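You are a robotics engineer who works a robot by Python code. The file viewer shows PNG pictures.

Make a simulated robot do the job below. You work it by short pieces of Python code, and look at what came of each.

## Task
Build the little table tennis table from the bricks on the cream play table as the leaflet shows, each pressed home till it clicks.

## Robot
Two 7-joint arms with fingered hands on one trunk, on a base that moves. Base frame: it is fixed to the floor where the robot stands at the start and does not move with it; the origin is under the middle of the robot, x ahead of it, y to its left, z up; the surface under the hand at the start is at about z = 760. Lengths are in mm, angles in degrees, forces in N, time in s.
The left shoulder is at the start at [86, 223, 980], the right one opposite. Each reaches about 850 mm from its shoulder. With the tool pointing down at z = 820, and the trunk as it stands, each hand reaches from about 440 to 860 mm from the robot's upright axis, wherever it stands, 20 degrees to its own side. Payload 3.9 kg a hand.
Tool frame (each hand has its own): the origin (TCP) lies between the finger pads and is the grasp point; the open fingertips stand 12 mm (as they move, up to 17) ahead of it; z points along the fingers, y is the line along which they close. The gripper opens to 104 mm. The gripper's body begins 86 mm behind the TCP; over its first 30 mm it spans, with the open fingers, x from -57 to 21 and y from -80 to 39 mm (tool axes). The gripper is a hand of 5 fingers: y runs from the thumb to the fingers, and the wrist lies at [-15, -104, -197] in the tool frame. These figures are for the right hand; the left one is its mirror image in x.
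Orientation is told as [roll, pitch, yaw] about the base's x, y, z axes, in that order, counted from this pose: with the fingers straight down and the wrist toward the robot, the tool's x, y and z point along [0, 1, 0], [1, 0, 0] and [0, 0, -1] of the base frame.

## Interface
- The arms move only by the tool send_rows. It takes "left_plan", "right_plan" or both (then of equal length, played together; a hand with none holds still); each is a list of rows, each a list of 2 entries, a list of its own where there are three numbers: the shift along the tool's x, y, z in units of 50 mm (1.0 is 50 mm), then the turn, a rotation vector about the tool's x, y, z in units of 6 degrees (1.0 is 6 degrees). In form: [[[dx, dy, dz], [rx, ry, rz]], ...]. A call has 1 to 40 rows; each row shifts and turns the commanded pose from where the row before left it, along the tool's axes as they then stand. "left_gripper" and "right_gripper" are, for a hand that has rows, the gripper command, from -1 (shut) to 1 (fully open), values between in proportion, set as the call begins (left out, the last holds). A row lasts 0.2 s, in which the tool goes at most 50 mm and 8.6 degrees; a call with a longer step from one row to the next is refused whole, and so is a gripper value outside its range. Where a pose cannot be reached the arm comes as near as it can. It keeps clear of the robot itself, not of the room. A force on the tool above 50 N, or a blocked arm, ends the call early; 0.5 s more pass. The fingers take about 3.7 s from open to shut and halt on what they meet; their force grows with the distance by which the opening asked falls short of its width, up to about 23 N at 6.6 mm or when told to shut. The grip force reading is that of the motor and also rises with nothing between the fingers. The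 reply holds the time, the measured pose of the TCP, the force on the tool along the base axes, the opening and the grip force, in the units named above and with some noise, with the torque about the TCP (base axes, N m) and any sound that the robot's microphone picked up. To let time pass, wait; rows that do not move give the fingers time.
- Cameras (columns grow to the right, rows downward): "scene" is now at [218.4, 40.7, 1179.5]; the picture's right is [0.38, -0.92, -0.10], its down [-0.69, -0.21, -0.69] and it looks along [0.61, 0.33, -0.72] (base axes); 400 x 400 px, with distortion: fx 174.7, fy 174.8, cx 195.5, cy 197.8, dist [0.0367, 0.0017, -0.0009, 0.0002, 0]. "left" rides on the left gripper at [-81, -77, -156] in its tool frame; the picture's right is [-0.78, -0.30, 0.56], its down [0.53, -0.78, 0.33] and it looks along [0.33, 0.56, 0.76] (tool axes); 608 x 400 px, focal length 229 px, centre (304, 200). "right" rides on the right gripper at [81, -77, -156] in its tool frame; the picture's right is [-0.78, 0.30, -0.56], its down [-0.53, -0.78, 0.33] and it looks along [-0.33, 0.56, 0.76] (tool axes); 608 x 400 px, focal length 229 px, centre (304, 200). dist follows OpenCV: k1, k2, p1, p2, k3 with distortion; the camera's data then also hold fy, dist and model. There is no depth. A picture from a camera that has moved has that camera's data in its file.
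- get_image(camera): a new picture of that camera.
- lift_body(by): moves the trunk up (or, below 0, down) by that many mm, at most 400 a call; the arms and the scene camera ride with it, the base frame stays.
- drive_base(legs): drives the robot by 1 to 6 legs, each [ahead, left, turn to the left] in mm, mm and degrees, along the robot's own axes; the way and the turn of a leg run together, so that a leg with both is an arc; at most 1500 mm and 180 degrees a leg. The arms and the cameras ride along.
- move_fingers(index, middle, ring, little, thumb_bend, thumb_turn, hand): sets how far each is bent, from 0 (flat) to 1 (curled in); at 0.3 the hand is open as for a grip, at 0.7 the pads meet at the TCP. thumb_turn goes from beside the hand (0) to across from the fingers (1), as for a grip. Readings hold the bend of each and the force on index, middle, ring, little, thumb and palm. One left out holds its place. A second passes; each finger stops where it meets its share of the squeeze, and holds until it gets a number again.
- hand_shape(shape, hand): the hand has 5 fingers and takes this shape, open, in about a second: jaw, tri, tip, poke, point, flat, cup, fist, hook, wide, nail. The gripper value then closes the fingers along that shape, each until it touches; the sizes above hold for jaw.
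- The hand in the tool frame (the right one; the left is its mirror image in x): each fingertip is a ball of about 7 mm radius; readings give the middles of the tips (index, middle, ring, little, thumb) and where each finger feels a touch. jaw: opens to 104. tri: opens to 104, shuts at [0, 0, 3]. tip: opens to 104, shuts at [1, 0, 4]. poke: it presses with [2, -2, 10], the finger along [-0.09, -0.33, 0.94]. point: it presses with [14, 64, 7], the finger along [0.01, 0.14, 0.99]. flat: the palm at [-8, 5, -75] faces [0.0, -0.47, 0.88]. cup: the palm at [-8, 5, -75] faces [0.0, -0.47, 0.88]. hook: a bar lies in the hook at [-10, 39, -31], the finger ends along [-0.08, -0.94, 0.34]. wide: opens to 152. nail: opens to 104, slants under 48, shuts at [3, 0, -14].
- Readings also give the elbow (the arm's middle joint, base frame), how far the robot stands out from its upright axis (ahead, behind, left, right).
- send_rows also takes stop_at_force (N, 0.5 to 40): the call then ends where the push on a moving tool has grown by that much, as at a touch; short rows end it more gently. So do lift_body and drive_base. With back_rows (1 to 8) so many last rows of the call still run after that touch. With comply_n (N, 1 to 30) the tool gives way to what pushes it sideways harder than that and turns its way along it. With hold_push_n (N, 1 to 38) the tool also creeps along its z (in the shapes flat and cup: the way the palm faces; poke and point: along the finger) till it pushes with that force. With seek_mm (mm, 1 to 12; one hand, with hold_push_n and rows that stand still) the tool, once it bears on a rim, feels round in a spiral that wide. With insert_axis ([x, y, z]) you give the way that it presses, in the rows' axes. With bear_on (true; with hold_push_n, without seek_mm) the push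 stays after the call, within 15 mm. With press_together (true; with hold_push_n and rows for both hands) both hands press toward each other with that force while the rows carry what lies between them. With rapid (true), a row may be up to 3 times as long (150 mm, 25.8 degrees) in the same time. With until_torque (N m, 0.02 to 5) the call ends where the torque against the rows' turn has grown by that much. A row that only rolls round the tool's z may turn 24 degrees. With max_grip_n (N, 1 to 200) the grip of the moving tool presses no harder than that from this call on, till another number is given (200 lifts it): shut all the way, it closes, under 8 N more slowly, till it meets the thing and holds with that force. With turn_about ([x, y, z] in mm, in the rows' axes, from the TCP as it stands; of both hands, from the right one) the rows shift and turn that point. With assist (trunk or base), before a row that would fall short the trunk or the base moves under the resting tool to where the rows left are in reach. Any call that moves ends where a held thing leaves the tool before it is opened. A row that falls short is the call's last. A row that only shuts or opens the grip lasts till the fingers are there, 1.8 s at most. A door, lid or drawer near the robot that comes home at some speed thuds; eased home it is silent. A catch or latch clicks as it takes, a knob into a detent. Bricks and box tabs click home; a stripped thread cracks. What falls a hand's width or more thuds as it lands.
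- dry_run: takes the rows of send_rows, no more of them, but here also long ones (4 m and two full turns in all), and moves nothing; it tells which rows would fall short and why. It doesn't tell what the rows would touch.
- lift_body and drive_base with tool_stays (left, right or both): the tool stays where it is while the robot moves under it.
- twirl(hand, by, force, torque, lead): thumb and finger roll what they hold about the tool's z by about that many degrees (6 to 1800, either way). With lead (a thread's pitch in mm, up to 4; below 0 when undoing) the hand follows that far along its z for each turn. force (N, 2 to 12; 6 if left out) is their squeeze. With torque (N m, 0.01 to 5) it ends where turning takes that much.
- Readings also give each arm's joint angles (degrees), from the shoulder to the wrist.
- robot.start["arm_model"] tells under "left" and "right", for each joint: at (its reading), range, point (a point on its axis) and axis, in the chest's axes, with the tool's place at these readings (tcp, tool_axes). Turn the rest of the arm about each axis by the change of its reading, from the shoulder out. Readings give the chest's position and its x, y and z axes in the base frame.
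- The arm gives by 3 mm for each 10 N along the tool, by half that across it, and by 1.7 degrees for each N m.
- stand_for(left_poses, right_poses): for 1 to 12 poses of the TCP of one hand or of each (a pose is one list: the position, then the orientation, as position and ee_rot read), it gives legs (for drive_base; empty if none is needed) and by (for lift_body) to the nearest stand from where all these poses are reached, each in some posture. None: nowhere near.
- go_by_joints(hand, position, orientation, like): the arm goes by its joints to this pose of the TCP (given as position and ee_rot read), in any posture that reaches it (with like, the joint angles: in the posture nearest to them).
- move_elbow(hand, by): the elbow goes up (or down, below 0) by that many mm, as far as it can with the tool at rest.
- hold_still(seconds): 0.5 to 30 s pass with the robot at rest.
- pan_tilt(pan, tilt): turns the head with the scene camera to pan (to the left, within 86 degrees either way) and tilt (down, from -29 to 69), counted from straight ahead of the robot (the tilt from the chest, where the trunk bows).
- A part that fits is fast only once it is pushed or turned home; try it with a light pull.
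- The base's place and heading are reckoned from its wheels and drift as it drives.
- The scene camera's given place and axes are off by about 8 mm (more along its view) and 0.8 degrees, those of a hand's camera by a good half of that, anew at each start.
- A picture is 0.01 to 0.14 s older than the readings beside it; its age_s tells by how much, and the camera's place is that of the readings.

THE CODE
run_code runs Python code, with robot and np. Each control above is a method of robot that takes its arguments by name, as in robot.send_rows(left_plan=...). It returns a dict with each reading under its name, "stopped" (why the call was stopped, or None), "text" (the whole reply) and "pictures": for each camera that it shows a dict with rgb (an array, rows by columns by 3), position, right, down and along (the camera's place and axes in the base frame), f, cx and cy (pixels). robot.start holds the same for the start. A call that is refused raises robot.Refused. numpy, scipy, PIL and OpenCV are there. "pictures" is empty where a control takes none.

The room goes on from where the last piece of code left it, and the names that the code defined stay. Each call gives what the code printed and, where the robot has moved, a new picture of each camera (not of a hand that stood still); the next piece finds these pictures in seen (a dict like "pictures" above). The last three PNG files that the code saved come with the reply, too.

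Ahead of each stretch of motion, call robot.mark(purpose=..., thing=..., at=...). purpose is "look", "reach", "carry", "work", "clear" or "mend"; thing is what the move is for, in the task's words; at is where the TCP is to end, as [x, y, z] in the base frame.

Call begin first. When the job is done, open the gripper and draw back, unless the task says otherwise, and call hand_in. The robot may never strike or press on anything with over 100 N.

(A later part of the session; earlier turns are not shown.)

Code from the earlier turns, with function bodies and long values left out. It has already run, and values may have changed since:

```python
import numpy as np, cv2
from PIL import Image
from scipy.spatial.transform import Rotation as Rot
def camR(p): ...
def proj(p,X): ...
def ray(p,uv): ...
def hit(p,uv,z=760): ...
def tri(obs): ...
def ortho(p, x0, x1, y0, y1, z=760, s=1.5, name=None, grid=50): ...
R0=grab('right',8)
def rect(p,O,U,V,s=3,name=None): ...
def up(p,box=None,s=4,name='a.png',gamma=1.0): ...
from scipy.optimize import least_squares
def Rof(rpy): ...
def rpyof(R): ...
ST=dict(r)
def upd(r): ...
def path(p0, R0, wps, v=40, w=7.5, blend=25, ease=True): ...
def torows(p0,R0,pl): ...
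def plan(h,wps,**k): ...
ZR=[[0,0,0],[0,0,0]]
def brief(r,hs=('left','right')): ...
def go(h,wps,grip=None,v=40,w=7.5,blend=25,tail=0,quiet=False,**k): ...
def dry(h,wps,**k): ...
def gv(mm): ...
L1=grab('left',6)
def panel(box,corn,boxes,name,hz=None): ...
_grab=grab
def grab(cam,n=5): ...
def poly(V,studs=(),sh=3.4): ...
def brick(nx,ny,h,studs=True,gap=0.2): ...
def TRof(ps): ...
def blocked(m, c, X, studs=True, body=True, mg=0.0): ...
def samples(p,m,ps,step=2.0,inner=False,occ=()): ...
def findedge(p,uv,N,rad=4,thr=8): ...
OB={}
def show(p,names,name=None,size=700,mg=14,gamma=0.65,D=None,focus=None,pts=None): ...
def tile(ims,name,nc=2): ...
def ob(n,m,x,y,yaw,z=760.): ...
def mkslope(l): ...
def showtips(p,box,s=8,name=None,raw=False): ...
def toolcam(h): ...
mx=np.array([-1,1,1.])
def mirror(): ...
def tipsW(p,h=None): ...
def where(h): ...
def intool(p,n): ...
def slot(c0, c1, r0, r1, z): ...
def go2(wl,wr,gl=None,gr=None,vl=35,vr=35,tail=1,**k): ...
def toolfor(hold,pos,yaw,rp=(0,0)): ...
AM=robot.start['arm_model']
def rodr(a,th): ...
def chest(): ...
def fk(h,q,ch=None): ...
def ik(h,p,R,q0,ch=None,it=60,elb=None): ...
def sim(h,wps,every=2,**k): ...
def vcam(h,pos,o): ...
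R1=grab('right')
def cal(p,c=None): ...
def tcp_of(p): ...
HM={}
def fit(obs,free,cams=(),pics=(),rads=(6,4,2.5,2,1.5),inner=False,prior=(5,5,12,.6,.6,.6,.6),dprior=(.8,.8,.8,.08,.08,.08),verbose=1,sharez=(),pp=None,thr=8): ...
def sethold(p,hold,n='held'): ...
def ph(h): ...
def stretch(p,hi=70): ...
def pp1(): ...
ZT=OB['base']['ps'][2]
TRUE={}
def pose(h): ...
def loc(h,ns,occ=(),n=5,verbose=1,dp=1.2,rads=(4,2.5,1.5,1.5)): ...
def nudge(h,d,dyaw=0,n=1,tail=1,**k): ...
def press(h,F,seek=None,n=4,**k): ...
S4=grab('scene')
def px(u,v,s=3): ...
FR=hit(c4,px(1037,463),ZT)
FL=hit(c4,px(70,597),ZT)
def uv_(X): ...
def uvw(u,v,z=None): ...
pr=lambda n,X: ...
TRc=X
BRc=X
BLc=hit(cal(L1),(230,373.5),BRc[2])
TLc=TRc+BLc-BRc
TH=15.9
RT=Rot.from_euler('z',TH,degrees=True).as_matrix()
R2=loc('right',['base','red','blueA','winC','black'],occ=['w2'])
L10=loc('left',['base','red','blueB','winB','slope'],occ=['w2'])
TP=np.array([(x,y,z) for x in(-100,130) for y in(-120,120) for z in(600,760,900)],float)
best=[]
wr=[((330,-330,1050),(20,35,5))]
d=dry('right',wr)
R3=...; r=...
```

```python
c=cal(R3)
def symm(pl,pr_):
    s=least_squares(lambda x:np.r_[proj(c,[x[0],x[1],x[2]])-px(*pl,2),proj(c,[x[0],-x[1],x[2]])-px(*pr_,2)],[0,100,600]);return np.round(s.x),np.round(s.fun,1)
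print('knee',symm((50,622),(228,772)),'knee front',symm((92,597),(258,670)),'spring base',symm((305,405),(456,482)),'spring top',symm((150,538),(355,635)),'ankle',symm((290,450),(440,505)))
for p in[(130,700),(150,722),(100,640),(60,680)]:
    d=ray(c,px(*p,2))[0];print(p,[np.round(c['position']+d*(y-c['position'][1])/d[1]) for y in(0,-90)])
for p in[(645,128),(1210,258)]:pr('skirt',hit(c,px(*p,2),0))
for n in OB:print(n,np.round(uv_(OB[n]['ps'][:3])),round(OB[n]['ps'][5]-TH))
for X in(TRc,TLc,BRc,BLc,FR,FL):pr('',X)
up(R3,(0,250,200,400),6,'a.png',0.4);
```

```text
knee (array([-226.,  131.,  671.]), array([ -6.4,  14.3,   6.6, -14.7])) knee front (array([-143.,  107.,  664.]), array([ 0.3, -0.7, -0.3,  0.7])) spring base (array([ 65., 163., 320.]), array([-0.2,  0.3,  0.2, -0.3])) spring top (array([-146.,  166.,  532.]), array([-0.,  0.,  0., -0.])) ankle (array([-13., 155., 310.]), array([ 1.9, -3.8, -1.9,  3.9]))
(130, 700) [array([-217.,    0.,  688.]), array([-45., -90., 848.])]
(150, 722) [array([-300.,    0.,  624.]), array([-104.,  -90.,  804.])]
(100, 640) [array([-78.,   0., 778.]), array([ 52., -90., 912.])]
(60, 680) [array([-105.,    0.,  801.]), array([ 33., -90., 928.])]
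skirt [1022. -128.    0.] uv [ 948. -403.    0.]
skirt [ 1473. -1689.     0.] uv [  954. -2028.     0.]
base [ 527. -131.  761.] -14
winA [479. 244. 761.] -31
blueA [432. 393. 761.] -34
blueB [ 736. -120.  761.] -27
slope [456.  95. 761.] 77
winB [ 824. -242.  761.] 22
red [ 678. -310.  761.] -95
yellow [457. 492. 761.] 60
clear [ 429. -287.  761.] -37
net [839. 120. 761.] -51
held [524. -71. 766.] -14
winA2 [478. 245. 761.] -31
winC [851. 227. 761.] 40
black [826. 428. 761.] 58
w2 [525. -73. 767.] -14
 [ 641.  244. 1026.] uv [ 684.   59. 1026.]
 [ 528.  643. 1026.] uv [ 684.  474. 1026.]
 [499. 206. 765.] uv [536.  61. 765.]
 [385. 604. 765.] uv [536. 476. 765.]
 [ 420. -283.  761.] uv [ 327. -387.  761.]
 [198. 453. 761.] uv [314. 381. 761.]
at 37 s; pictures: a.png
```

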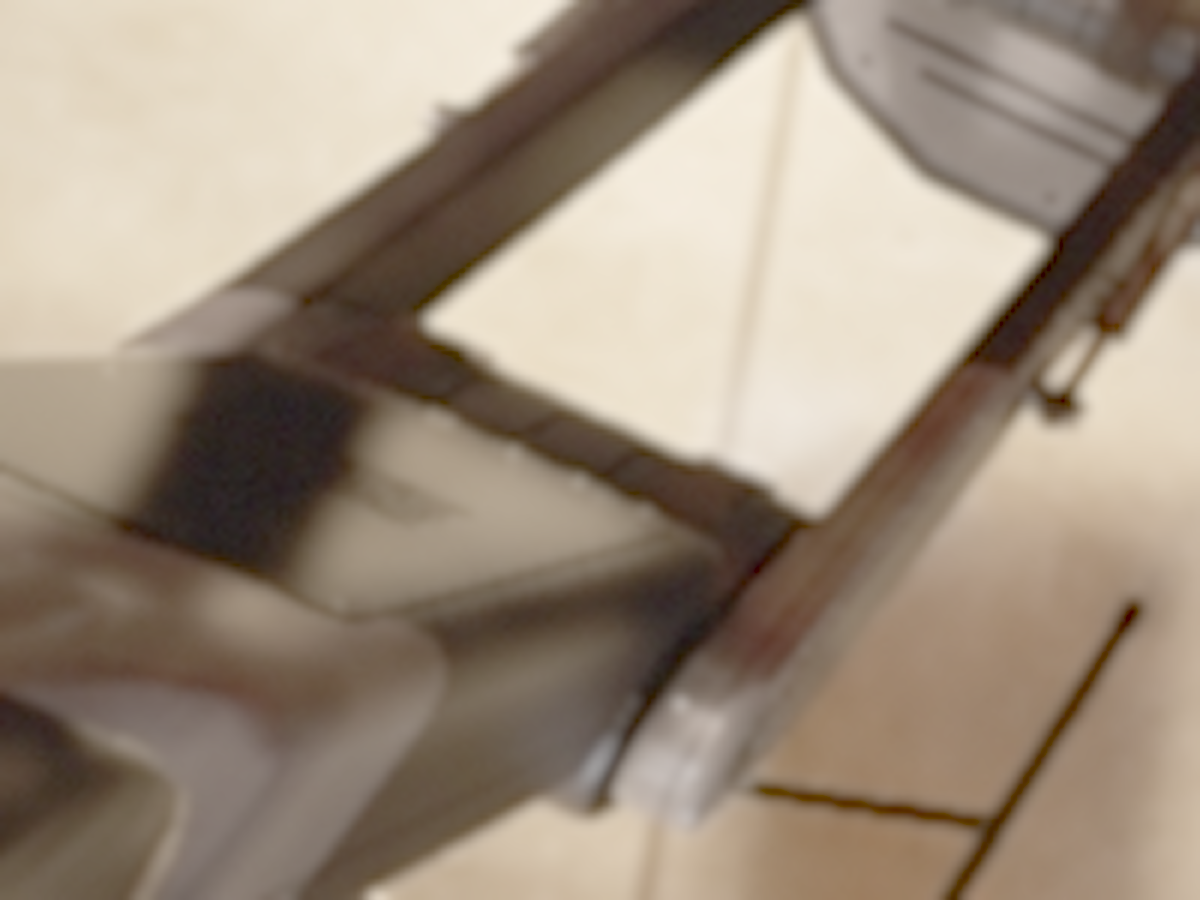

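```python
WALL=958
def leafd(X):
    Q=X@RT;a=np.array([536,763.]);b=np.array([686,1027.]);d=b-a
    uz=Q[...,[0,2]];t=np.clip((uz-a)@d/(d@d),0,1);e=np.linalg.norm(uz-a-t[...,None]*d,axis=-1)
    dv=np.maximum(np.maximum(58-Q[...,1],Q[...,1]-477),0);d1=np.hypot(e,dv)-3
    a=np.array([712,761.]);b=np.array([665,985.]);d=b-a;t=np.clip((uz-a)@d/(d@d),0,1);e=np.linalg.norm(uz-a-t[...,None]*d,axis=-1)
    dv=np.maximum(np.maximum(150-Q[...,1],Q[...,1]-385),0)
    return np.minimum(d1,np.hypot(e,dv)-3)
HP=np.array([(15,-104,-197,56),(15,-75,-160,42),(15,-45,-122,42),(17,-10,-100,42),(17,30,-75,42),(0,50,-30,20),(0,-50,-40,22),(-88,-88,-170,38),(-45,-80,-165,25),(30,5,-40,28)],float)
def body(p,R,E,S):
    W=p+R@HP[0,:3];u=np.linspace(0,1,9)[:,None]
    X=np.vstack([p+HP[:,:3]@R.T,W+u*(E-W),E+u*(S-E)]);r=np.r_[HP[:,3],np.linspace(42,50,9),np.full(9,56.)];return X,r
def clear(p,R,E,S):
    X,r=body(p,R,E,S);return (leafd(X)-r).min(),(WALL-(X@RT)[:,0]-r).min()
def stand(u,v,h):
    R=Rot.from_euler('z',h+TH,degrees=True).as_matrix();return uvw(u,v,0)+R@[-28.7,-4,1276.],R
def shoulder(ch):return ch[0]+ch[1]@np.array(AM['left']['point'][1])
def elbows(S,W,n=36):
    d=np.linalg.norm(W-S)
    if d>622 or d<250:return []
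    a=(328.2**2-303.1**2+d*d)/(2*d);rr=np.sqrt(328.2**2-a*a);e=(W-S)/d;z=np.array([0,0,1.]);z=z-e*(z@e);z/=np.linalg.norm(z);y=np.cross(z,e)
    return [(round(np.degrees(t)),S+a*e+rr*(np.cos(t)*z+np.sin(t)*y)) for t in np.radians(np.arange(-30,121,15))]
def grasps(n,yaws,z,ch,rolls=(0,),pitches=(0,),top=3,doik=True):
    S=shoulder(ch);out=[];p=OB[n]['ps'][:3]+[0,0,z] if isinstance(n,str) else n
    for ya in yaws:
        for ro in rolls:
            for pi in pitches:
                R=Rof((ro,pi,ya));W=p+R@HP[0,:3];es=[(min(clear(p,R,E,S)),sw,E) for sw,E in elbows(S,W)]
                if not es:continue
                cl,sw,E=max(es,key=lambda e:round(e[0])+e[1]*0.01);out.append((round(cl),(ro,pi,round(ya)),sw,round(np.linalg.norm(W-S)),E,R,[(s,round(c)) for c,s,_ in es[2:8:1]]))
    out.sort(key=lambda o:-o[0]+0.4*(abs(o[1][0])+abs(o[1][1])))
    for o in out[:top]:
        s=''
        if doik:
            q,e,a,pts=ik('left',p,o[5],[90,70,-80,70,60,-40,20],ch,it=80,elb=o[4]);s=(np.round(q).astype(int).tolist(),round(e),round(a),round(np.linalg.norm(pts[3]-o[4])))
        print('  ',n if isinstance(n,str) else 'slot',o[:4],o[6],s)
    if not out:print('  ',n,'unreachable')
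for sd in[(265,-10,-35),(265,100,-35)]:
    ch=stand(*sd);print(sd,np.round(uv_(shoulder(ch))))
    Y=lambda n:OB[n]['ps'][5]
    grasps('winB',[Y('winB')],25,ch)
    grasps('winC',[Y('winC')],25,ch,(-20,0,20),(0,15),4)
    grasps('black',[Y('black'),Y('black')-180],11,ch,(-20,0,20),(0,15),5)
    grasps('net',[Y('net')],14,ch,(-20,0,20),(0,15),4)
    grasps(slot(5,5,1,4,25),[2],0,ch);grasps(slot(2,2,1,4,60),[2],0,ch)
    grasps('blueA',[Y('blueA')+90],11,ch);grasps('blueB',[Y('blueB')],11,ch)
```

```text
(265, -10, -35) [ 397.  163. 1277.]
   winB (68, (0, 0, 38), 90, 613) [(0, 68), (15, 68), (30, 68), (45, 68), (60, 68), (75, 68)] ([61, 1, -93, 35, 36, -73, 109], 0, 0, 7)
   winC (39, (0, 15, 56), 45, 492) [(0, 39), (15, 39), (30, 39), (45, 39), (60, 33), (75, 16)] ([80, 70, -132, 85, 58, -44, 117], 0, 0, 11)
   winC (36, (20, 0, 56), 45, 509) [(0, 36), (15, 36), (30, 36), (45, 36), (60, 33), (75, 13)] ([78, 55, -135, 80, 58, -67, 118], 0, 0, 2)
   winC (26, (0, 0, 56), 0, 468) [(0, 26), (15, 25), (30, 20), (45, 13), (60, 3), (75, -15)] ([86, 62, -147, 92, 39, -54, 145], 0, 0, 140)
   winC (21, (-20, 15, 56), -15, 471) [(0, 20), (15, 18), (30, 11), (45, 1), (60, -10), (75, -22)] ([86, 74, -147, 91, 24, -28, 160], 0, 0, 186)
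   black (39, (0, 15, 74), -30, 536) [(0, 33), (15, 27), (30, 19), (45, 10), (60, -4), (75, -20)] ([80, 81, -147, 71, 76, -27, 107], 0, 0, 161)
   black (16, (0, 0, 74), -30, 509) [(0, 10), (15, 3), (30, -5), (45, -15), (60, -24), (75, -31)] ([78, 79, -147, 80, 41, -40, 143], 0, 0, 180)
   black (22, (20, 0, 74), 30, 544) [(0, 22), (15, 22), (30, 22), (45, 21), (60, 2), (75, -18)] ([68, 71, -132, 68, 63, -55, 112], 0, 0, 11)
   black (28, (20, 15, -106), -30, 607) [(0, 23), (15, 17), (30, 10), (45, 3), (60, -5), (75, -13)] ([16, 76, -73, 39, 163, -60, -172], 0, 0, 97)
   black (2, (20, 15, 74), 75, 568) [(0, 2), (15, 2), (30, 2), (45, 2), (60, 2), (75, 2)] ([23, 74, -63, 59, 66, -61, 80], 0, 0, 35)
   net (33, (0, 15, -35), 60, 509) [(0, 33), (15, 33), (30, 33), (45, 33), (60, 33), (75, 21)] ([62, 66, -107, 80, 83, -24, 3], 0, 0, 1)
   net (26, (-20, 0, -35), 45, 552) [(0, 26), (15, 26), (30, 26), (45, 26), (60, 16), (75, -4)] ([46, 67, -93, 66, 164, -29, -72], 0, 0, 32)
   net (20, (20, 15, -35), 45, 471) [(0, 20), (15, 20), (30, 20), (45, 20), (60, 12), (75, -4)] ([82, 59, -139, 91, 27, -30, 61], 0, 0, 2)
   net (3, (0, 0, -35), 60, 495) [(0, 3), (15, 3), (30, 3), (45, 3), (60, 3), (75, -11)] ([53, 72, -103, 84, 63, -5, 19], 0, 0, 13)
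   slot (125, (0, 0, 2), 60, 377) [(0, 125), (15, 125), (30, 125), (45, 125), (60, 125), (75, 90)] ([79, -5, -146, 114, 38, -85, 167], 0, 0, 0)
   slot (84, (0, 0, 2), 75, 321) [(0, 84), (15, 84), (30, 84), (45, 84), (60, 84), (75, 84)] ([74, 12, -138, 126, 27, -97, 157], 0, 0, 0)
   blueA (62, (0, 0, 72), 120, 345) [(0, 62), (15, 62), (30, 62), (45, 62), (60, 62), (75, 62)] ([88, 147, -147, 135, -37, -66, 141], 280, 34, 461)
   blueB (58, (0, 0, -11), 15, 456) [(0, 58), (15, 58), (30, 46), (45, 25), (60, 4), (75, -14)] ([84, 23, -147, 95, 19, -49, 135], 0, 0, 107)
(265, 100, -35) [ 397.  273. 1277.]
   winB unreachable
   winC (39, (0, 15, 56), 60, 494) [(0, 39), (15, 39), (30, 39), (45, 39), (60, 39), (75, 31)] ([72, 59, -117, 84, 57, -56, 122], 0, 0, 2)
   winC (36, (20, 0, 56), 60, 530) [(0, 36), (15, 36), (30, 36), (45, 36), (60, 36), (75, 26)] ([71, 44, -119, 73, 59, -79, 117], 0, 0, 1)
   winC (26, (0, 0, 56), 15, 479) [(0, 24), (15, 26), (30, 24), (45, 21), (60, 15), (75, 2)] ([86, 45, -147, 89, 50, -58, 150], 0, 0, 87)
   winC (21, (-20, 15, 56), 15, 463) [(0, 21), (15, 21), (30, 20), (45, 13), (60, 4), (75, -11)] ([86, 59, -147, 93, 30, -37, 168], 0, 0, 92)
   black (42, (0, 15, 74), 0, 499) [(0, 42), (15, 37), (30, 30), (45, 21), (60, 6), (75, -13)] ([85, 74, -147, 83, 63, -38, 128], 0, 0, 119)
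   black (49, (20, 15, -106), -15, 553) [(0, 46), (15, 39), (30, 31), (45, 22), (60, 12), (75, 1)] ([52, 80, -111, 65, 164, -40, -162], 1, 0, 133)
   black (38, (0, 15, -106), 45, 580) [(0, 38), (15, 38), (30, 38), (45, 38), (60, 35), (75, 18)] ([53, 72, -104, 54, 140, -56, -131], 0, 0, 3)
   black (38, (20, 0, -106), -30, 604) [(0, 34), (15, 31), (30, 26), (45, 20), (60, 13), (75, 6)] ([26, 71, -78, 41, 164, -67, -164], 0, 0, 113)
   black (18, (0, 0, 74), -15, 480) [(0, 17), (15, 13), (30, 7), (45, -2), (60, -16), (75, -35)] ([82, 69, -147, 89, 44, -53, 151], 0, 0, 170)
   net (33, (0, 15, -35), 75, 520) [(0, 33), (15, 33), (30, 33), (45, 33), (60, 33), (75, 33)] ([58, 54, -95, 77, 69, -35, 17], 0, 0, 1)
   net (26, (-20, 0, -35), 60, 545) [(0, 26), (15, 26), (30, 26), (45, 26), (60, 26), (75, 10)] ([53, 58, -98, 68, 148, -19, -51], 0, 0, 14)
   net (20, (20, 15, -35), 60, 492) [(0, 20), (15, 20), (30, 20), (45, 20), (60, 20), (75, 10)] ([74, 47, -123, 85, 38, -40, 52], 0, 0, 1)
   net (3, (0, 0, -35), 75, 497) [(0, 3), (15, 3), (30, 3), (45, 3), (60, 3), (75, 3)] ([48, 60, -89, 84, 45, -19, 36], 0, 0, 3)
   slot (125, (0, 0, 2), 60, 456) [(0, 125), (15, 125), (30, 125), (45, 125), (60, 125), (75, 95)] ([80, -13, -139, 95, 48, -77, 153], 0, 0, 0)
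   slot (84, (0, 0, 2), 75, 398) [(0, 84), (15, 84), (30, 84), (45, 84), (60, 84), (75, 84)] ([76, 2, -129, 109, 38, -90, 148], 0, 0, 0)
   blueA (62, (0, 0, 72), 120, 313) [(0, 62), (15, 62), (30, 62), (45, 62), (60, 62), (75, 62)] ([-33, 60, -63, 128, -15, -100, 172], 0, 1, 546)
   blueB (58, (0, 0, -11), 0, 519) [(0, 58), (15, 54), (30, 37), (45, 20), (60, 3), (75, -11)] ([83, 6, -147, 77, 37, -42, 129], 0, 0, 127)
at 37 s; pictures: none, as the robot has not moved
```

```python
def sols(h,p,R,ch,flip=False):
    S=ch[0]+ch[1]@np.array(AM[h]['point'][1]);m=np.array([1,1,1.]) if h=='left' else mx;W=p+R@(HP[0,:3]*m);d=np.linalg.norm(W-S)
    if d>626:return 'far %d'%d
    a=(328.2**2-303.1**2+d*d)/(2*d);rr=np.sqrt(328.2**2-a*a);e=(W-S)/d
    out=[];rg=np.array(AM[h]['range'])
    z=np.array([0,0,1.]);z=z-e*(z@e);z/=np.linalg.norm(z);y=np.cross(z,e)*(1 if h=='left' else -1)
    for sw in range(0,181,30):
        t=np.radians(sw);E=S+a*e+rr*(np.cos(t)*z+np.sin(t)*y)
        q,er,an,pts=ik(h,p,R,([40,50,-60,90,60,-50,40] if not flip else [40,50,-60,90,-120,50,-140]),ch,it=70,elb=E)
        if er<1 and an<.5 and np.linalg.norm(pts[3]-E)<40:out.append((sw,round(min((q-rg[:,0]).min(),(rg[:,1]-q).min())),np.round(q).astype(int).tolist()))
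    out.sort(key=lambda o:-o[1]);return round(d),[o[:2] for o in out],out[0][2] if out else None
for sd in[(295,70,-20)]:
    ch=stand(*sd);print(sd,np.round(uv_(shoulder(ch))))
    grasps('winC',[Y('winC')],25,ch,(0,10,20),(0,8,15),4)
    grasps('black',[Y('black'),Y('black')-180],11,ch,(0,10,20),(0,8,15),5)
    grasps('net',[Y('net'),Y('net')+90],14,ch,(-20,0,20),(0,15),4)
    for n,yaws in[('blueA',[0,-90,90]),('yellow',[0,-90,-180]),('slope',[0,-90,-180]),('blueB',[0])]:
        for dy in yaws:print('L',n,round(Y(n)+dy),sols('left',OB[n]['ps'][:3]+[0,0,12],Rof((0,0,Y(n)+dy)),ch))
    for ya in(2,-88):print('L slot',ya,sols('left',slot(5,5,1,4,40),Rof((0,0,ya)),ch))
    for n,yaws in[('winB',[0]),('blueB',[0]),('red',[0,90]),('clear',[0,90])]:
        for dy in yaws:print('R',n,round(Y(n)+dy),sols('right',OB[n]['ps'][:3]+[0,0,20],Rof((0,0,Y(n)+dy)),ch,True))
    print('R slot',sols('right',slot(8,8,1,4,30),Rof((0,0,2)),ch,True))
```

```text
(295, 70, -20) [ 378.  271. 1277.]
   winC (41, (0, 8, 56), 15, 500) [(0, 40), (15, 41), (30, 39), (45, 34), (60, 28), (75, 13)] ([88, 32, -147, 83, 60, -48, 137], 0, 0, 82)
   winC (39, (0, 15, 56), 60, 510) [(0, 39), (15, 39), (30, 39), (45, 39), (60, 39), (75, 26)] ([77, 43, -123, 80, 60, -55, 118], 0, 0, 1)
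   winC (35, (10, 0, 56), 30, 517) [(0, 33), (15, 35), (30, 35), (45, 32), (60, 24), (75, 11)] ([86, 25, -147, 77, 65, -60, 132], 0, 0, 27)
   winC (37, (10, 8, 56), 60, 524) [(0, 37), (15, 37), (30, 37), (45, 37), (60, 37), (75, 26)] ([76, 36, -124, 75, 60, -66, 116], 0, 0, 1)
   black (59, (10, 15, -106), -15, 579) [(0, 56), (15, 50), (30, 42), (45, 32), (60, 18), (75, 2)] ([77, 57, -141, 54, 164, -48, -151], 0, 0, 100)
   black (51, (10, 8, -106), -15, 602) [(0, 48), (15, 43), (30, 35), (45, 25), (60, 15), (75, 3)] ([67, 56, -129, 42, 164, -62, -153], 0, 0, 82)
   black (39, (0, 15, 74), -15, 514) [(0, 37), (15, 33), (30, 26), (45, 18), (60, 3), (75, -15)] ([86, 58, -147, 78, 68, -37, 123], 0, 0, 158)
   black (38, (0, 15, -106), 45, 596) [(0, 38), (15, 38), (30, 38), (45, 38), (60, 30), (75, 15)] ([63, 56, -112, 46, 135, -62, -131], 0, 0, 13)
   black (35, (10, 0, 74), -15, 515) [(0, 34), (15, 31), (30, 25), (45, 13), (60, -1), (75, -16)] ([83, 48, -147, 78, 60, -56, 132], 0, 0, 155)
   net (41, (0, 15, 55), 30, 530) [(0, 38), (15, 41), (30, 41), (45, 40), (60, 33), (75, 23)] ([86, 18, -147, 73, 78, -44, 130], 0, 0, 25)
   net (33, (0, 15, -35), 60, 535) [(0, 33), (15, 33), (30, 33), (45, 33), (60, 33), (75, 29)] ([75, 36, -123, 72, 84, -26, 14], 0, 0, 1)
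   net (26, (-20, 0, -35), 45, 560) [(0, 26), (15, 26), (30, 26), (45, 26), (60, 24), (75, 3)] ([67, 42, -117, 62, 164, -22, -63], 0, 0, 35)
   net (32, (20, 15, 55), 60, 585) [(0, 32), (15, 32), (30, 32), (45, 32), (60, 32), (75, 31)] ([73, 16, -122, 52, 78, -72, 98], 0, 0, 5)
L blueA -18 (363, [], None)
L blueA -108 (387, [], None)
L blueA 72 (310, [(0, 7), (60, 1)], [-59, 45, -23, 129, -30, -84, 135])
L yellow 76 (337, [(90, 5), (0, 4), (120, 3)], [-61, 0, 28, 123, -12, -51, 75])
L yellow -14 (419, [], None)
L yellow -104 (454, [(0, 2)], [-7, 93, -78, 95, 162, -36, -170])
L slope 93 (413, [], None)
L slope 3 (337, [(180, 21), (150, 15), (120, 8)], [-8, 33, -76, 123, -37, -87, 86])
L slope -87 (337, [(90, 21), (120, 21), (150, 21), (180, 21), (60, 3)], [40, 50, -109, 123, 16, -31, 17])
L blueB -11 (527, [(120, 33), (90, 32), (150, 27), (60, 14), (180, 13), (30, 0)], [44, 10, -80, 74, 11, -61, 70])
L slot 2 (446, [(180, 17), (150, 16), (120, 15), (90, 13), (60, 0)], [3, -6, -64, 97, -34, -89, 66])
L slot -88 (437, [(120, 41), (150, 35), (90, 33), (180, 20), (60, 11)], [42, 18, -87, 100, 44, -49, -2])
R winB 38 (606, [], None)
R blueB -11 (511, [(60, 14), (90, 8), (30, 0)], [78, 4, -133, 79, -144, 56, -59])
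R red -79 (540, [(90, 24), (60, 20), (30, 0), (120, 0)], [60, 23, -97, 70, -140, 89, -44])
R red 11 (488, [(90, 14), (120, 14), (60, 3), (150, 0)], [49, 46, -85, 86, -150, 36, -128])
R clear -21 (330, [], None)
R clear 69 (407, [], None)
R slot (330, [], None)
at 37 s; pictures: none, as the robot has not moved
```

```python
def leg(u,v,h):
    x,y,hd=ST['robot x, y, heading'];d=(uvw(u,v,0)-[x,y,0])@Rot.from_euler('z',hd,degrees=True).as_matrix();th=np.radians(h+TH-hd)
    V=np.eye(2) if abs(th)<1e-4 else np.array([[np.sin(th),-(1-np.cos(th))],[1-np.cos(th),np.sin(th)]])/th
    a=np.linalg.solve(V,d[:2]);return [float(a[0]),float(a[1]),float(np.degrees(th))]
def drive(u,v,h,**k):
    l=leg(u,v,h);print('leg',np.round(l,1));r=upd(robot.drive_base(legs=[l],**k));brief(r,['left']);x,y,hd=r['robot x, y, heading'];print('base uv',np.round(uv_([x,y,0])),hd-TH,r['chest position'],r['trunk travel left (down, up)']);return r
print(uv_(hit(c,[px(0,205,2),px(300,262,2),px(598,327,2)],ZT)),uv_(hit(cal(L10),[(478,399),(607,298)],ZT)),uv_(hit(cal(L1),[(494,399),(607,213)],ZT)))
robot.mark(purpose="reach",thing="second black window brick",at=[859,-7,786])
r=drive(252,-12,-42)
upd(robot.pan_tilt(pan=40,tilt=52))
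S5=grab('scene');up(S5,None,2.5,'a.png',0.7);
```

```text
[[ 317.05624357  195.10970317  760.95866907]
 [ 323.26499052  -88.6769997   760.95866907]
 [ 321.49406406 -389.87976802  760.95866907]] [[ 319.48006601    0.90822151  760.95866907]
 [ 324.071731   -245.71565321  760.95866907]] [[320.54390135 275.22571816 760.95866907]
 [320.57372334 112.94473136 760.95866907]]
leg [227.3 108.6 -26. ]
t 39.1 stopped: None
left [749.5, -111.0, 1154.3] [0.0, 0.2, -27.3] F [-0.2, 0.6, -0.1] T [-0.02, 0.02, 0.01] gap 81.6 gf 0.0 ff [0.1, 0.1, 0.1, 0.0, 0.1, 0.0]
   tips [[0.6, 47.3, 3.9], [9.3, -3.5, -46.4], [24.9, -7.0, -54.9], [35.8, -8.0, -62.8], [-0.1, -47.7, 2.7]] 
   q [73.3, 23.7, -53.5, 101.5, 43.6, -103.7, 55.6] elbow [672.0, 211.8, 1202.0]
base uv [252. -20.   0.] -43.1 [221.4, 61.4, 1276.3] [-391.0, 0.0]
at 40 s; pictures: scene, right, left, a.png
```

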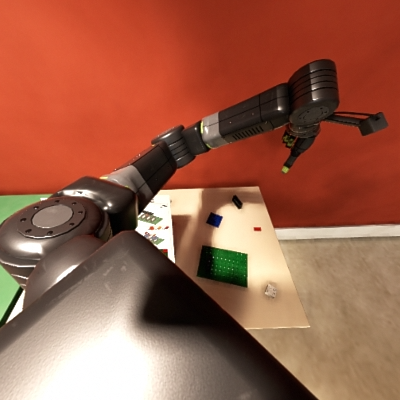

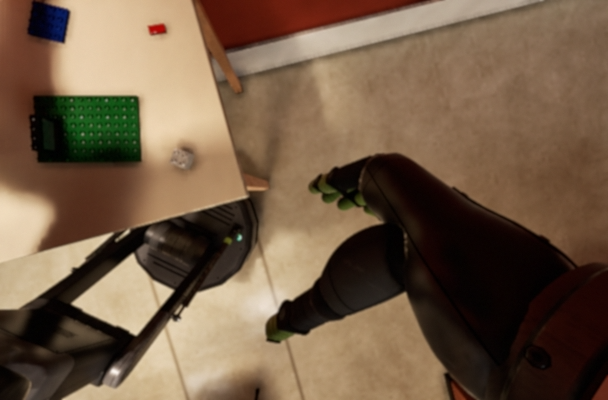

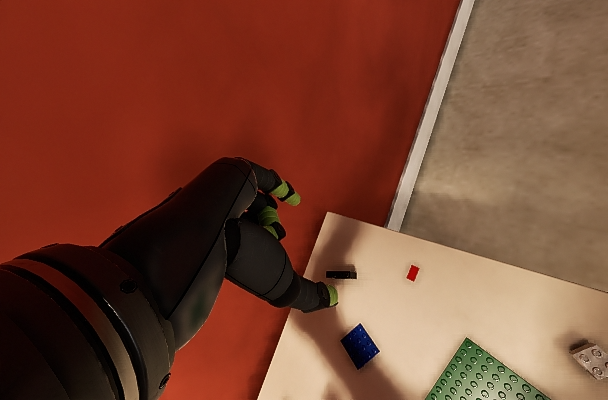

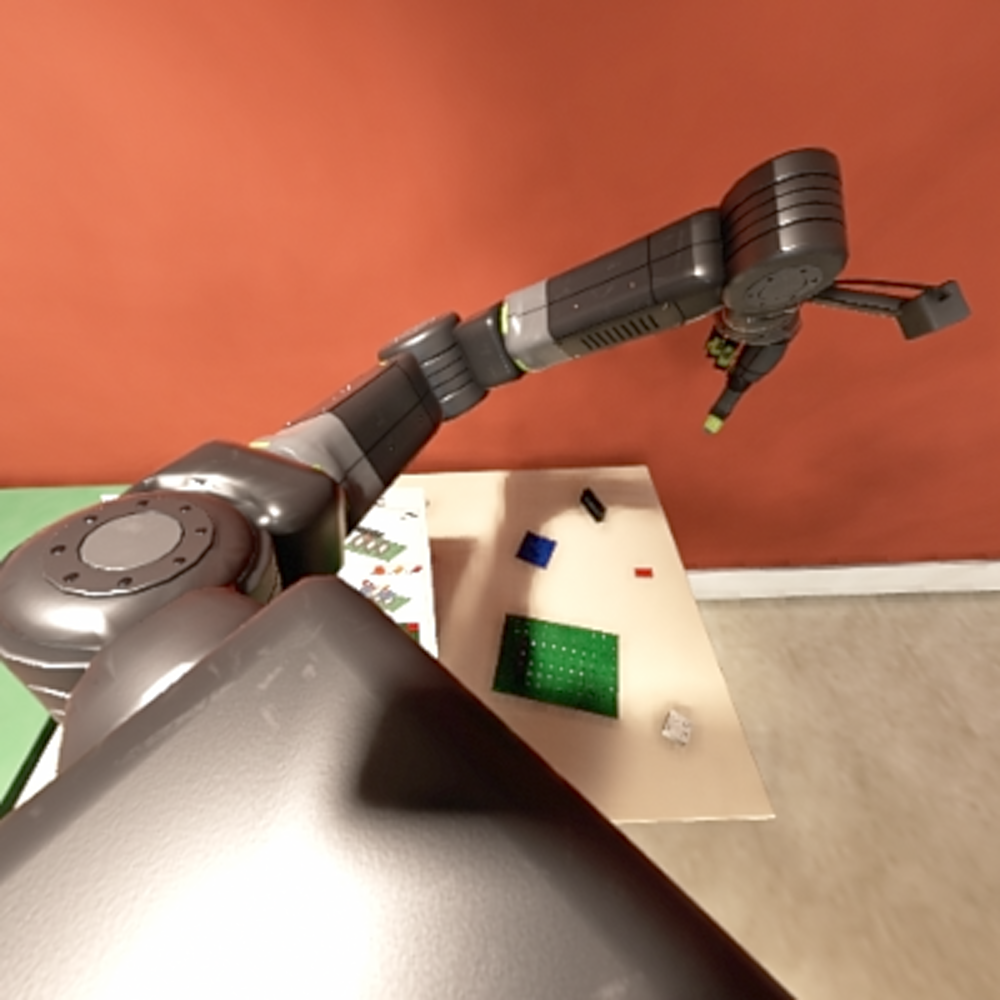

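```python
ODO=np.zeros(3)
def odoR():return Rot.from_euler('z',ODO[2],degrees=True).as_matrix()
OC=np.array([600,0,0.])
def odo(X):return (np.asarray(X)-OC)@odoR().T+OC+[ODO[0],ODO[1],0]
def applyodo(p):
    if 'raw' not in p:p['raw']={k:np.array(p[k]) for k in('position','right','down','along')}
    p['position']=odo(p['raw']['position'])
    for k in('right','down','along'):p[k]=odoR()@p['raw'][k]
    p.pop('_R',None);return p
def grab(cam,n=5):
    q=_grab(cam,n);q['cam']=cam;q['st']=dict(ST);q['mask']=HM.get(cam);return applyodo(q)
def pose(h):
    p=dict(robot.get_image(camera=h)['pictures'][h]);p['cam']=h;applyodo(p);q=TRUE.get(h)
    if q is not None and np.linalg.norm(q['position']-p['position'])<0.5 and q.get('d') is not None:p['d']=q['d']
    return tcp_of(p)
def chest(): return odo(ST['chest position']),odoR()@np.array(ST['chest axes'],float).T
def reodo(h,ns,occ=()):
    p=grab(h);D=fit([(p,k,occ) for k in ns],{},pics=[p],dprior=(15,15,1,.1,.1,1.5),rads=(10,8,6,4,2.5,1.5))
    a=p['d'][5];tgt=p['position']+p['d'][:3];ODO[2]+=a;ODO[:2]+=(tgt-odo(p['raw']['position']))[:2];applyodo(p);p['d'][[0,1,5]]=0;p['D']=D;TRUE[h]=p;print('ODO',np.round(ODO,2));return p
def leg(u,v,h):
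    x,y,hd=ST['robot x, y, heading'];x,y,_=odo([x,y,0]);hd+=ODO[2];d=(uvw(u,v,0)-[x,y,0])@Rot.from_euler('z',hd,degrees=True).as_matrix();th=np.radians(h+TH-hd)
    V=np.eye(2) if abs(th)<1e-4 else np.array([[np.sin(th),-(1-np.cos(th))],[1-np.cos(th),np.sin(th)]])/th
    a=np.linalg.solve(V,d[:2]);return [float(a[0]),float(a[1]),float(np.degrees(th))]
def sim(h,wps,every=2,q=None,**k):
    p0,R0=pose(h);q=q or ST[h+'_joint angles'];pl=path(p0,R0,wps,**k)
    for i,(p,R) in enumerate(pl):
        q,e,a,pts=ik(h,p,R,q)
        if i%every==0 or i==len(pl)-1:print(i,np.round(uv_(p)),np.round(q),'err %.0f %.0f'%(e,a),'el',np.round(uv_(pts[3])),'wr',np.round(uv_(pts[5])),'clear',np.round(clear(p,R,pts[3],pts[1])))
def now():
    t,R=pose('left');E=odo(ST['left_elbow']);print('tcp',np.round(t,1),np.round(rpyof(R),1),'uv',np.round(uv_(t)),'elbow uv',np.round(uv_(E)),'clear',np.round(clear(t,R,E,shoulder(chest()))),'chest z',ST['chest position'][2])
L11=reodo('left',['base','blueB','winB','red'],['w2'])
R4=loc('right',['base','blueB','red','w2'],occ=['w2'])
tile([show(L11,['blueB','winB','red','base'],D=L11['D']),show(R4,['base','w2','clear'],D=R4['D'])],'a.png')
now();w=OB['winB']['ps']
wl=[((w[0]-10,w[1]-10,880),(0,0,w[5]-5)),((w[0]+2,w[1]+1.5,822),(0,0,w[5]))]
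sim('left',wl+[((w[0],w[1],786),None)]);dry('left',wl+[((w[0],w[1],786),None)]);
```

```text
l base 84 0.06 1.00; l blueB 49 0.08 0.98; l winB 22 0.26 1.00; l red 14 0.09 1.00
pic left [-4.15  7.17  0.34 -0.07  0.01  0.49] sd [0.97 0.85 0.49 0.09 0.1  0.03]
ODO [-5.41  6.81  0.49]
r base 126 0.17 0.99; r blueB 43 0.07 1.00; r red 16 0.26 0.88; r w2 10 0.15 1.00
pic right [ 2.16  1.3  -1.46 -0.18 -0.13  0.08] sd [0.58 0.45 0.55 0.05 0.05 0.04]
tcp [ 743.4 -103.8 1156. ] [ -0.1  -0.  -26.6] uv [ 686. -303. 1156.] elbow uv [ 699.   29. 1202.] clear [119. 196.] chest z 1276.1
0 [ 693. -301. 1142.] [  72.   24.  -54.  101.   42. -103.   58.] err 0 0 el [ 699.   32. 1193.] wr [ 622. -223. 1339.] clear [110. 189.]
2 [ 721. -288. 1080.] [  66.   26.  -57.  100.   33. -103.   68.] err 0 0 el [ 693.   46. 1163.] wr [ 634. -229. 1277.] clear [ 78. 161.]
4 [ 752. -275. 1011.] [  60.   25.  -60.   93.   25. -101.   79.] err 0 0 el [ 683.   53. 1134.] wr [ 653. -240. 1208.] clear [ 48. 131.]
6 [ 784. -261.  941.] [ 55.  23. -61.  82.  19. -99.  89.] err 0 0 el [ 667.   49. 1109.] wr [ 678. -253. 1139.] clear [ 26. 104.]
8 [ 813. -248.  871.] [ 52.  18. -60.  66.  15. -94.  98.] err 0 0 el [ 648.   31. 1091.] wr [ 709. -265. 1068.] clear [21. 77.]
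10 [ 825. -242.  802.] [ 50.  13. -61.  49.  13. -83. 102.] err 0 0 el [ 626.   10. 1078.] wr [ 722. -267.  999.] clear [33. 67.]
11 [ 824. -242.  786.] [ 50.  11. -62.  46.  12. -80. 103.] err 0 0 el [ 620.    3. 1075.] wr [ 721. -267.  983.] clear [39. 68.]
every row is in reach
left fingertips at the last pose, as now bent (base frame): [[902.0, 14.0, 782.0], [856.0, -10.0, 833.0], [843.0, 1.0, 841.0], [836.0, 9.0, 848.0], [826.0, -43.0, 783.0]]
at 40 s; pictures: scene, a.png
```

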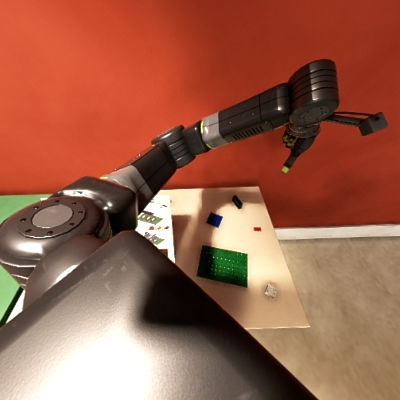

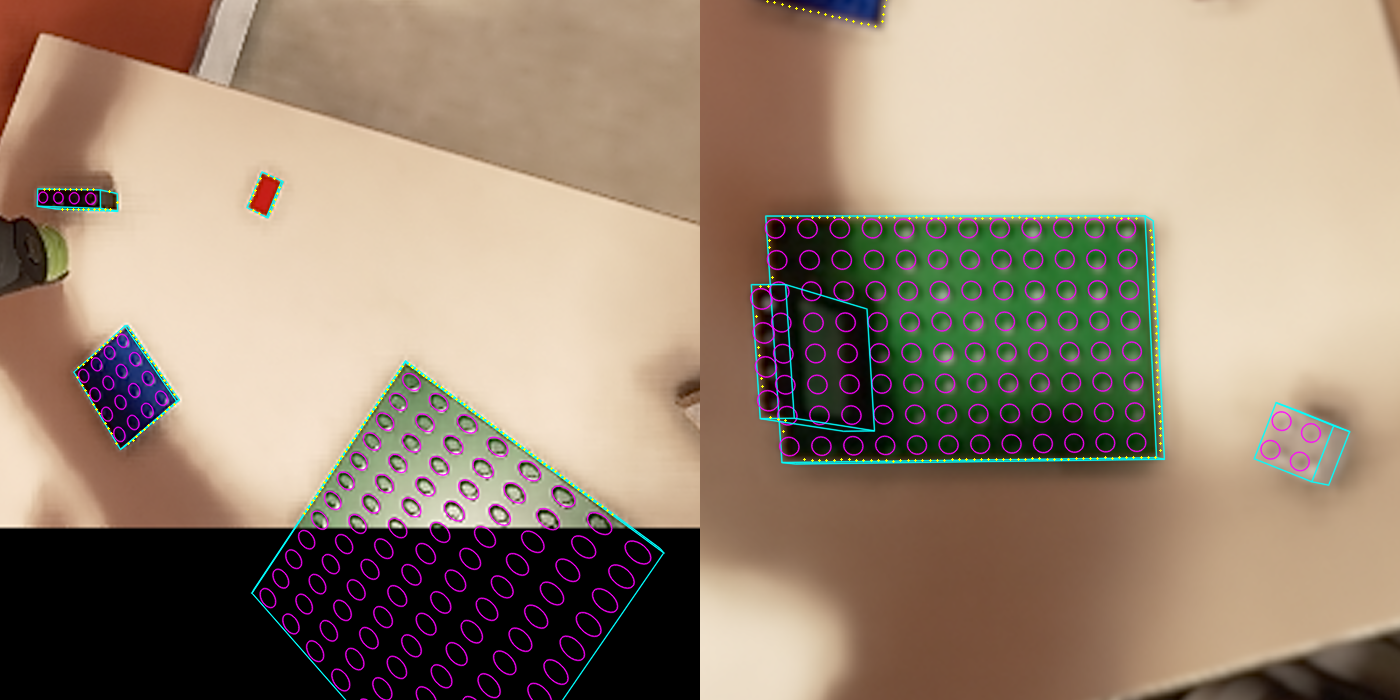

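```python
r=upd(robot.move_elbow(hand='left',by=90));brief(r,['left']);now()
r=go('left',[((w[0]-22,w[1]-20,920),(0,0,w[5]-12))]);now()
sim('left',[((w[0],w[1],786),(0,0,w[5]))],every=1)
```

```text
t 41.6 stopped: None
left [748.1, -111.2, 1155.3] [0.1, 0.1, -27.3] F [-0.3, -0.2, -0.1] T [0.02, -0.01, 0.0] gap 81.6 gf 0.1 ff [0.1, 0.1, 0.1, 0.0, 0.0, 0.0]
   tips [[0.6, 47.3, 3.9], [9.3, -3.5, -46.4], [24.9, -7.0, -54.9], [35.8, -8.0, -62.8], [-0.1, -47.7, 2.7]] 
   q [91.5, 31.1, -78.1, 101.5, 59.2, -88.6, 67.5] elbow [684.5, 249.2, 1286.7]
tcp [ 743.2 -103.6 1155.7] [ -0.   -0.  -26.6] uv [ 686. -303. 1156.] elbow uv [ 721.   61. 1287.] clear [200. 181.] chest z 1276.2
t 44.1 stopped: None
left [842.5, -37.2, 920.9] [0.1, -0.1, 25.3] F [-0.1, -0.8, -0.3] T [0.0, 0.0, -0.01] gap 81.6 gf 0.0 ff [0.1, 0.0, 0.1, 0.1, 0.0, 0.1]
   tips [[0.6, 47.3, 3.9], [9.3, -3.5, -46.4], [24.9, -7.0, -54.9], [35.8, -8.0, -62.8], [-0.1, -47.7, 2.7]] 
   q [71.5, 25.6, -89.2, 76.9, 39.5, -90.3, 108.2] elbow [670.0, 220.0, 1179.0]
  >> left joints allow a turn about the tool's z of: [160.0, -60.0]
tcp [836.6 -28.1 919.9] [ 0.1  0.  25.9] uv [ 797. -256.  920.] elbow uv [ 700.   37. 1179.] clear [95. 92.] chest z 1276.7
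0 [ 799. -255.  908.] [ 70.  24. -89.  74.  39. -89. 109.] err 0 0 el [ 692.   34. 1174.] wr [ 694. -261. 1105.] clear [91. 90.]
1 [ 804. -252.  883.] [ 68.  23. -90.  70.  38. -87. 110.] err 0 0 el [ 686.   29. 1163.] wr [ 699. -262. 1081.] clear [80. 85.]
2 [ 810. -249.  853.] [ 66.  21. -90.  63.  37. -84. 112.] err 0 0 el [ 677.   21. 1149.] wr [ 706. -264. 1050.] clear [69. 80.]
3 [ 816. -246.  823.] [ 63.  18. -91.  56.  37. -80. 113.] err 0 0 el [ 665.   11. 1135.] wr [ 713. -265. 1020.] clear [60. 74.]
4 [ 821. -244.  798.] [ 61.  15. -91.  49.  36. -77. 113.] err 0 0 el [ 653.    0. 1123.] wr [ 718. -267.  995.] clear [58. 70.]
5 [ 824. -242.  786.] [ 60.  13. -91.  45.  36. -75. 113.] err 0 0 el [ 645.   -7. 1118.] wr [ 721. -267.  983.] clear [60. 68.]
at 44 s; pictures: scene, left
```

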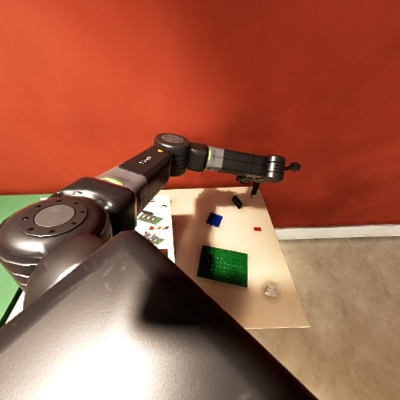

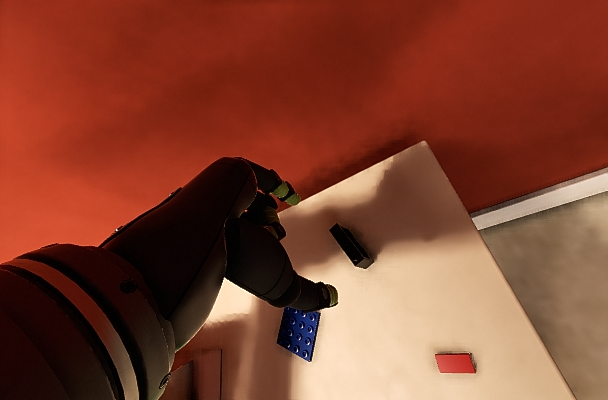

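```python
L12=loc('left',['winB','blueB','red'])
def gp(n,z,off=2.0,dy=0):
    w=OB[n]['ps'];a=np.radians(w[5]+dy);return np.array([w[0]+off*np.cos(a),w[1]+off*np.sin(a),w[2]+z])
r=go('left',[(gp('winB',85),(0,0,w[5])),(gp('winB',60),None)],v=25,tail=1,quiet=True);now()
L13=loc('left',['winB','blueB','red']);ph(intool(L13,'winB'))
r=go('left',[(gp('winB',52),(0,0,w[5])),(gp('winB',24),None)],v=12,tail=1,stop_at_force=6);now()
L14=loc('left',['winB','blueB','red']);ph(intool(L14,'winB'))
show(L14,['winB'],'a.png',D=L14['D'],pts=tipsW(L14),mg=50,size=800);
```

```text
l winB 49 0.17 1.00; l blueB 35 0.06 1.00; l red 46 0.34 0.80
pic left [ 2.18 -0.68  0.9  -0.06 -0.13 -0.04] sd [0.46 0.41 0.38 0.07 0.08 0.03]
tcp [856.5  -3.6 819.5] [ 0.2 -0.  37.6] uv [ 823. -238.  820.] elbow uv [ 666.   19. 1129.] clear [52. 69.] chest z 1276.7
l winB 59 0.13 0.97; l blueB 55 0.05 1.00
pic left [ 3.62 -0.81  0.09 -0.03 -0.05  0.12] sd [0.35 0.28 0.32 0.07 0.07 0.05]
in tool [-1.54 -2.98 58.58] obj rpy at tool ref [-0.12  0.05  0.01]
t 47.5 stopped: None
left [862.7, -15.7, 784.6] [0.1, -0.1, 36.9] F [-0.2, 0.3, -0.2] T [0.03, -0.01, 0.0] gap 81.6 gf 0.0 ff [0.0, 0.1, 0.0, 0.0, 0.1, 0.1]
   tips [[0.6, 47.3, 3.9], [9.3, -3.5, -46.4], [24.9, -7.0, -54.9], [35.8, -8.0, -62.8], [-0.1, -47.7, 2.7]] 
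   q [60.1, 14.2, -90.3, 46.8, 35.3, -76.3, 113.5] elbow [630.0, 173.2, 1119.2]
  >> left joints allow a turn about the tool's z of: [80.0, -20.0]
tcp [856.6  -6.9 783.1] [ 0.1  0.  37.5] uv [ 822. -241.  783.] elbow uv [ 649.    3. 1119.] clear [55. 70.] chest z 1275.8
l winB 35 0.07 0.89; l blueB 54 0.08 0.98
pic left [ 2.55 -0.31  0.92  0.01 -0.09  0.01] sd [0.37 0.26 0.42 0.08 0.08 0.06]
in tool [ 0.24 -0.75 23.12] obj rpy at tool ref [-0.07  0.05  0.25]
at 48 s; pictures: scene, left, a.png
```

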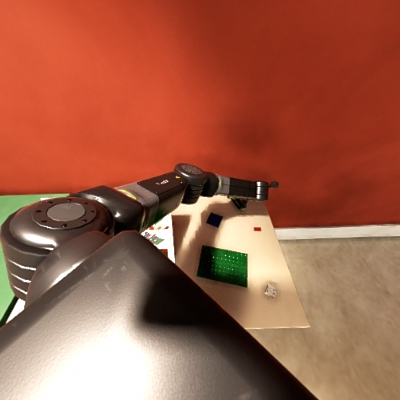

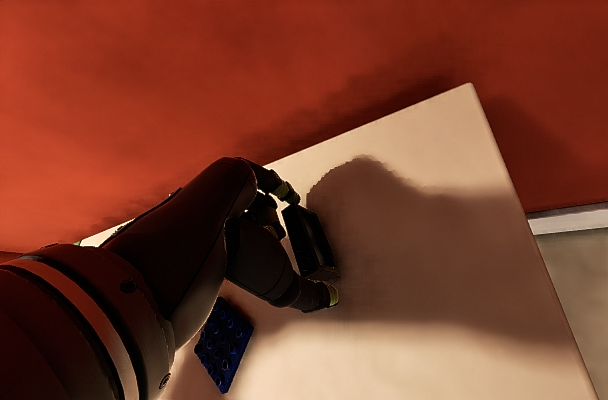

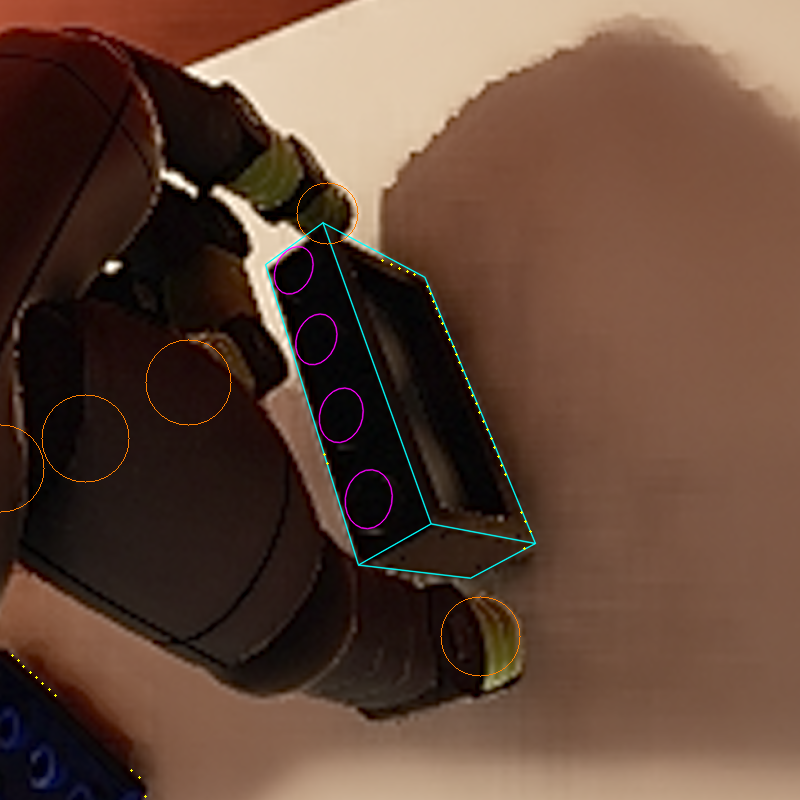

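```python
def touch(r,h='left'):
    ln=[l for l in r['text'].split('\n') if l.startswith(h+'_touch')]
    return eval(ln[0].split(':',1)[1].replace(' -,',' None,').replace(' -]',' None]').replace('[-,','[None,')) if ln else None
def shut(h,n,ref,g=-1,**k):
    r=upd(robot.send_rows(**{h+'_plan':[ZR],h+'_gripper':g},**k));brief(r,[h])
    p=grab(h,8);p['d']=ref['d'].copy();TRUE[h]=p
    OB['held'].update(m=OB[n]['m'],ps=OB[n]['ps'].copy());return p
def gam(p,g=0.6):
    q=dict(p);q['rgb']=255*(np.clip(p['rgb'],0,255)/255)**g;return q
L15=shut('left','winB',L14)
L15g=gam(L15,0.75);D=fit([(L15g,'held')],{'held':[0,1,5]},rads=(4,3,2,1.5,1.5),thr=5);HL=intool(L15,'held');ph(HL)
tile([show(L15g,['held'],D=D,gamma=0.6),show(stretch(L15,50),[],focus=['held'])],'a.png')
tg=slot(8,8,1,4,0);yb=OB['base']['ps'][5];p_,R_=toolfor(HL,tg+[0,0,7],yb);t,R=pose('left')
wl=[(t+[0,0,70],None),(p_+[0,0,65],R_),(p_,R_)]
sim('left',wl);dry('left',wl);
```

```text
t 49.3 stopped: None
left [862.7, -15.4, 784.7] [0.1, -0.1, 36.9] F [1.0, 1.0, 0.6] T [-0.01, 0.0, -0.02] gap 54.8 gf 23.0 ff [22.5, 0.0, 0.0, 0.1, 22.6, 0.0]
   tips [[0.7, 37.2, 4.5], [9.1, -4.0, -53.2], [24.6, -6.8, -60.9], [36.4, -7.3, -67.2], [0.2, -34.8, 2.8]] 
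   q [60.1, 14.2, -90.3, 46.9, 35.3, -76.3, 113.6] elbow [630.0, 173.2, 1119.2]
  >> left_mean force: [-0.15, -0.16, 0.02]
  >> left_touch: [[0.6, 33.2, 4.3], -, -, -, [1.0, -29.6, 2.5]]
  >> right_mean force: [-0.13, 0.18, -0.02]
  >> left joints allow a turn about the tool's z of: [80.0, -20.0]
l held 64 0.12 0.91
held [859.62  -5.26 760.96   0.     0.    38.76] sd [0.1  0.1  0.17]
in tool [ 1.12  1.19 23.14] obj rpy at tool ref [-0.06  0.07  1.27]
0 [ 825. -242.  799.] [ 61.  15. -90.  49.  36. -78. 113.] err 0 0 el [ 653.    0. 1123.] wr [ 722. -267.  996.] clear [58. 67.]
2 [ 811. -239.  853.] [ 65.  21. -89.  64.  37. -87. 114.] err 0 0 el [ 677.   25. 1146.] wr [ 707. -261. 1050.] clear [64. 81.]
4 [ 738. -222.  856.] [ 63.  27. -92.  85.  34. -93. 120.] err 0 0 el [ 686.   56. 1141.] wr [ 633. -229. 1053.] clear [ 55. 151.]
6 [ 665. -205.  858.] [ 61.  28. -95. 100.  31. -98. 124.] err 0 0 el [ 686.   67. 1133.] wr [ 559. -197. 1055.] clear [ 47. 216.]
8 [ 591. -188.  860.] [  59.   27.  -99.  112.   26. -103.  127.] err 0 0 el [ 678.   63. 1120.] wr [ 488. -165. 1057.] clear [ 35. 224.]
10 [ 518. -171.  862.] [  57.   22. -104.  120.   22. -109.  130.] err 0 0 el [ 661.   45. 1102.] wr [ 420. -133. 1059.] clear [ 21. 241.]
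12 [ 500. -167.  813.] [  53.   20. -109.  114.   17. -105.  131.] err 0 0 el [ 644.   44. 1080.] wr [ 403. -126. 1010.] clear [ 10. 258.]
13 [ 500. -167.  797.] [  51.   19. -110.  111.   15. -103.  132.] err 0 0 el [ 640.   45. 1075.] wr [ 403. -126.  995.] clear [  9. 262.]
every row is in reach
left fingertips at the last pose, as now bent (base frame): [[568.0, -27.0, 796.0], [527.0, -19.0, 853.0], [524.0, -3.0, 861.0], [524.0, 8.0, 867.0], [496.0, -29.0, 797.0]]
at 49 s; pictures: scene, left, a.png
```

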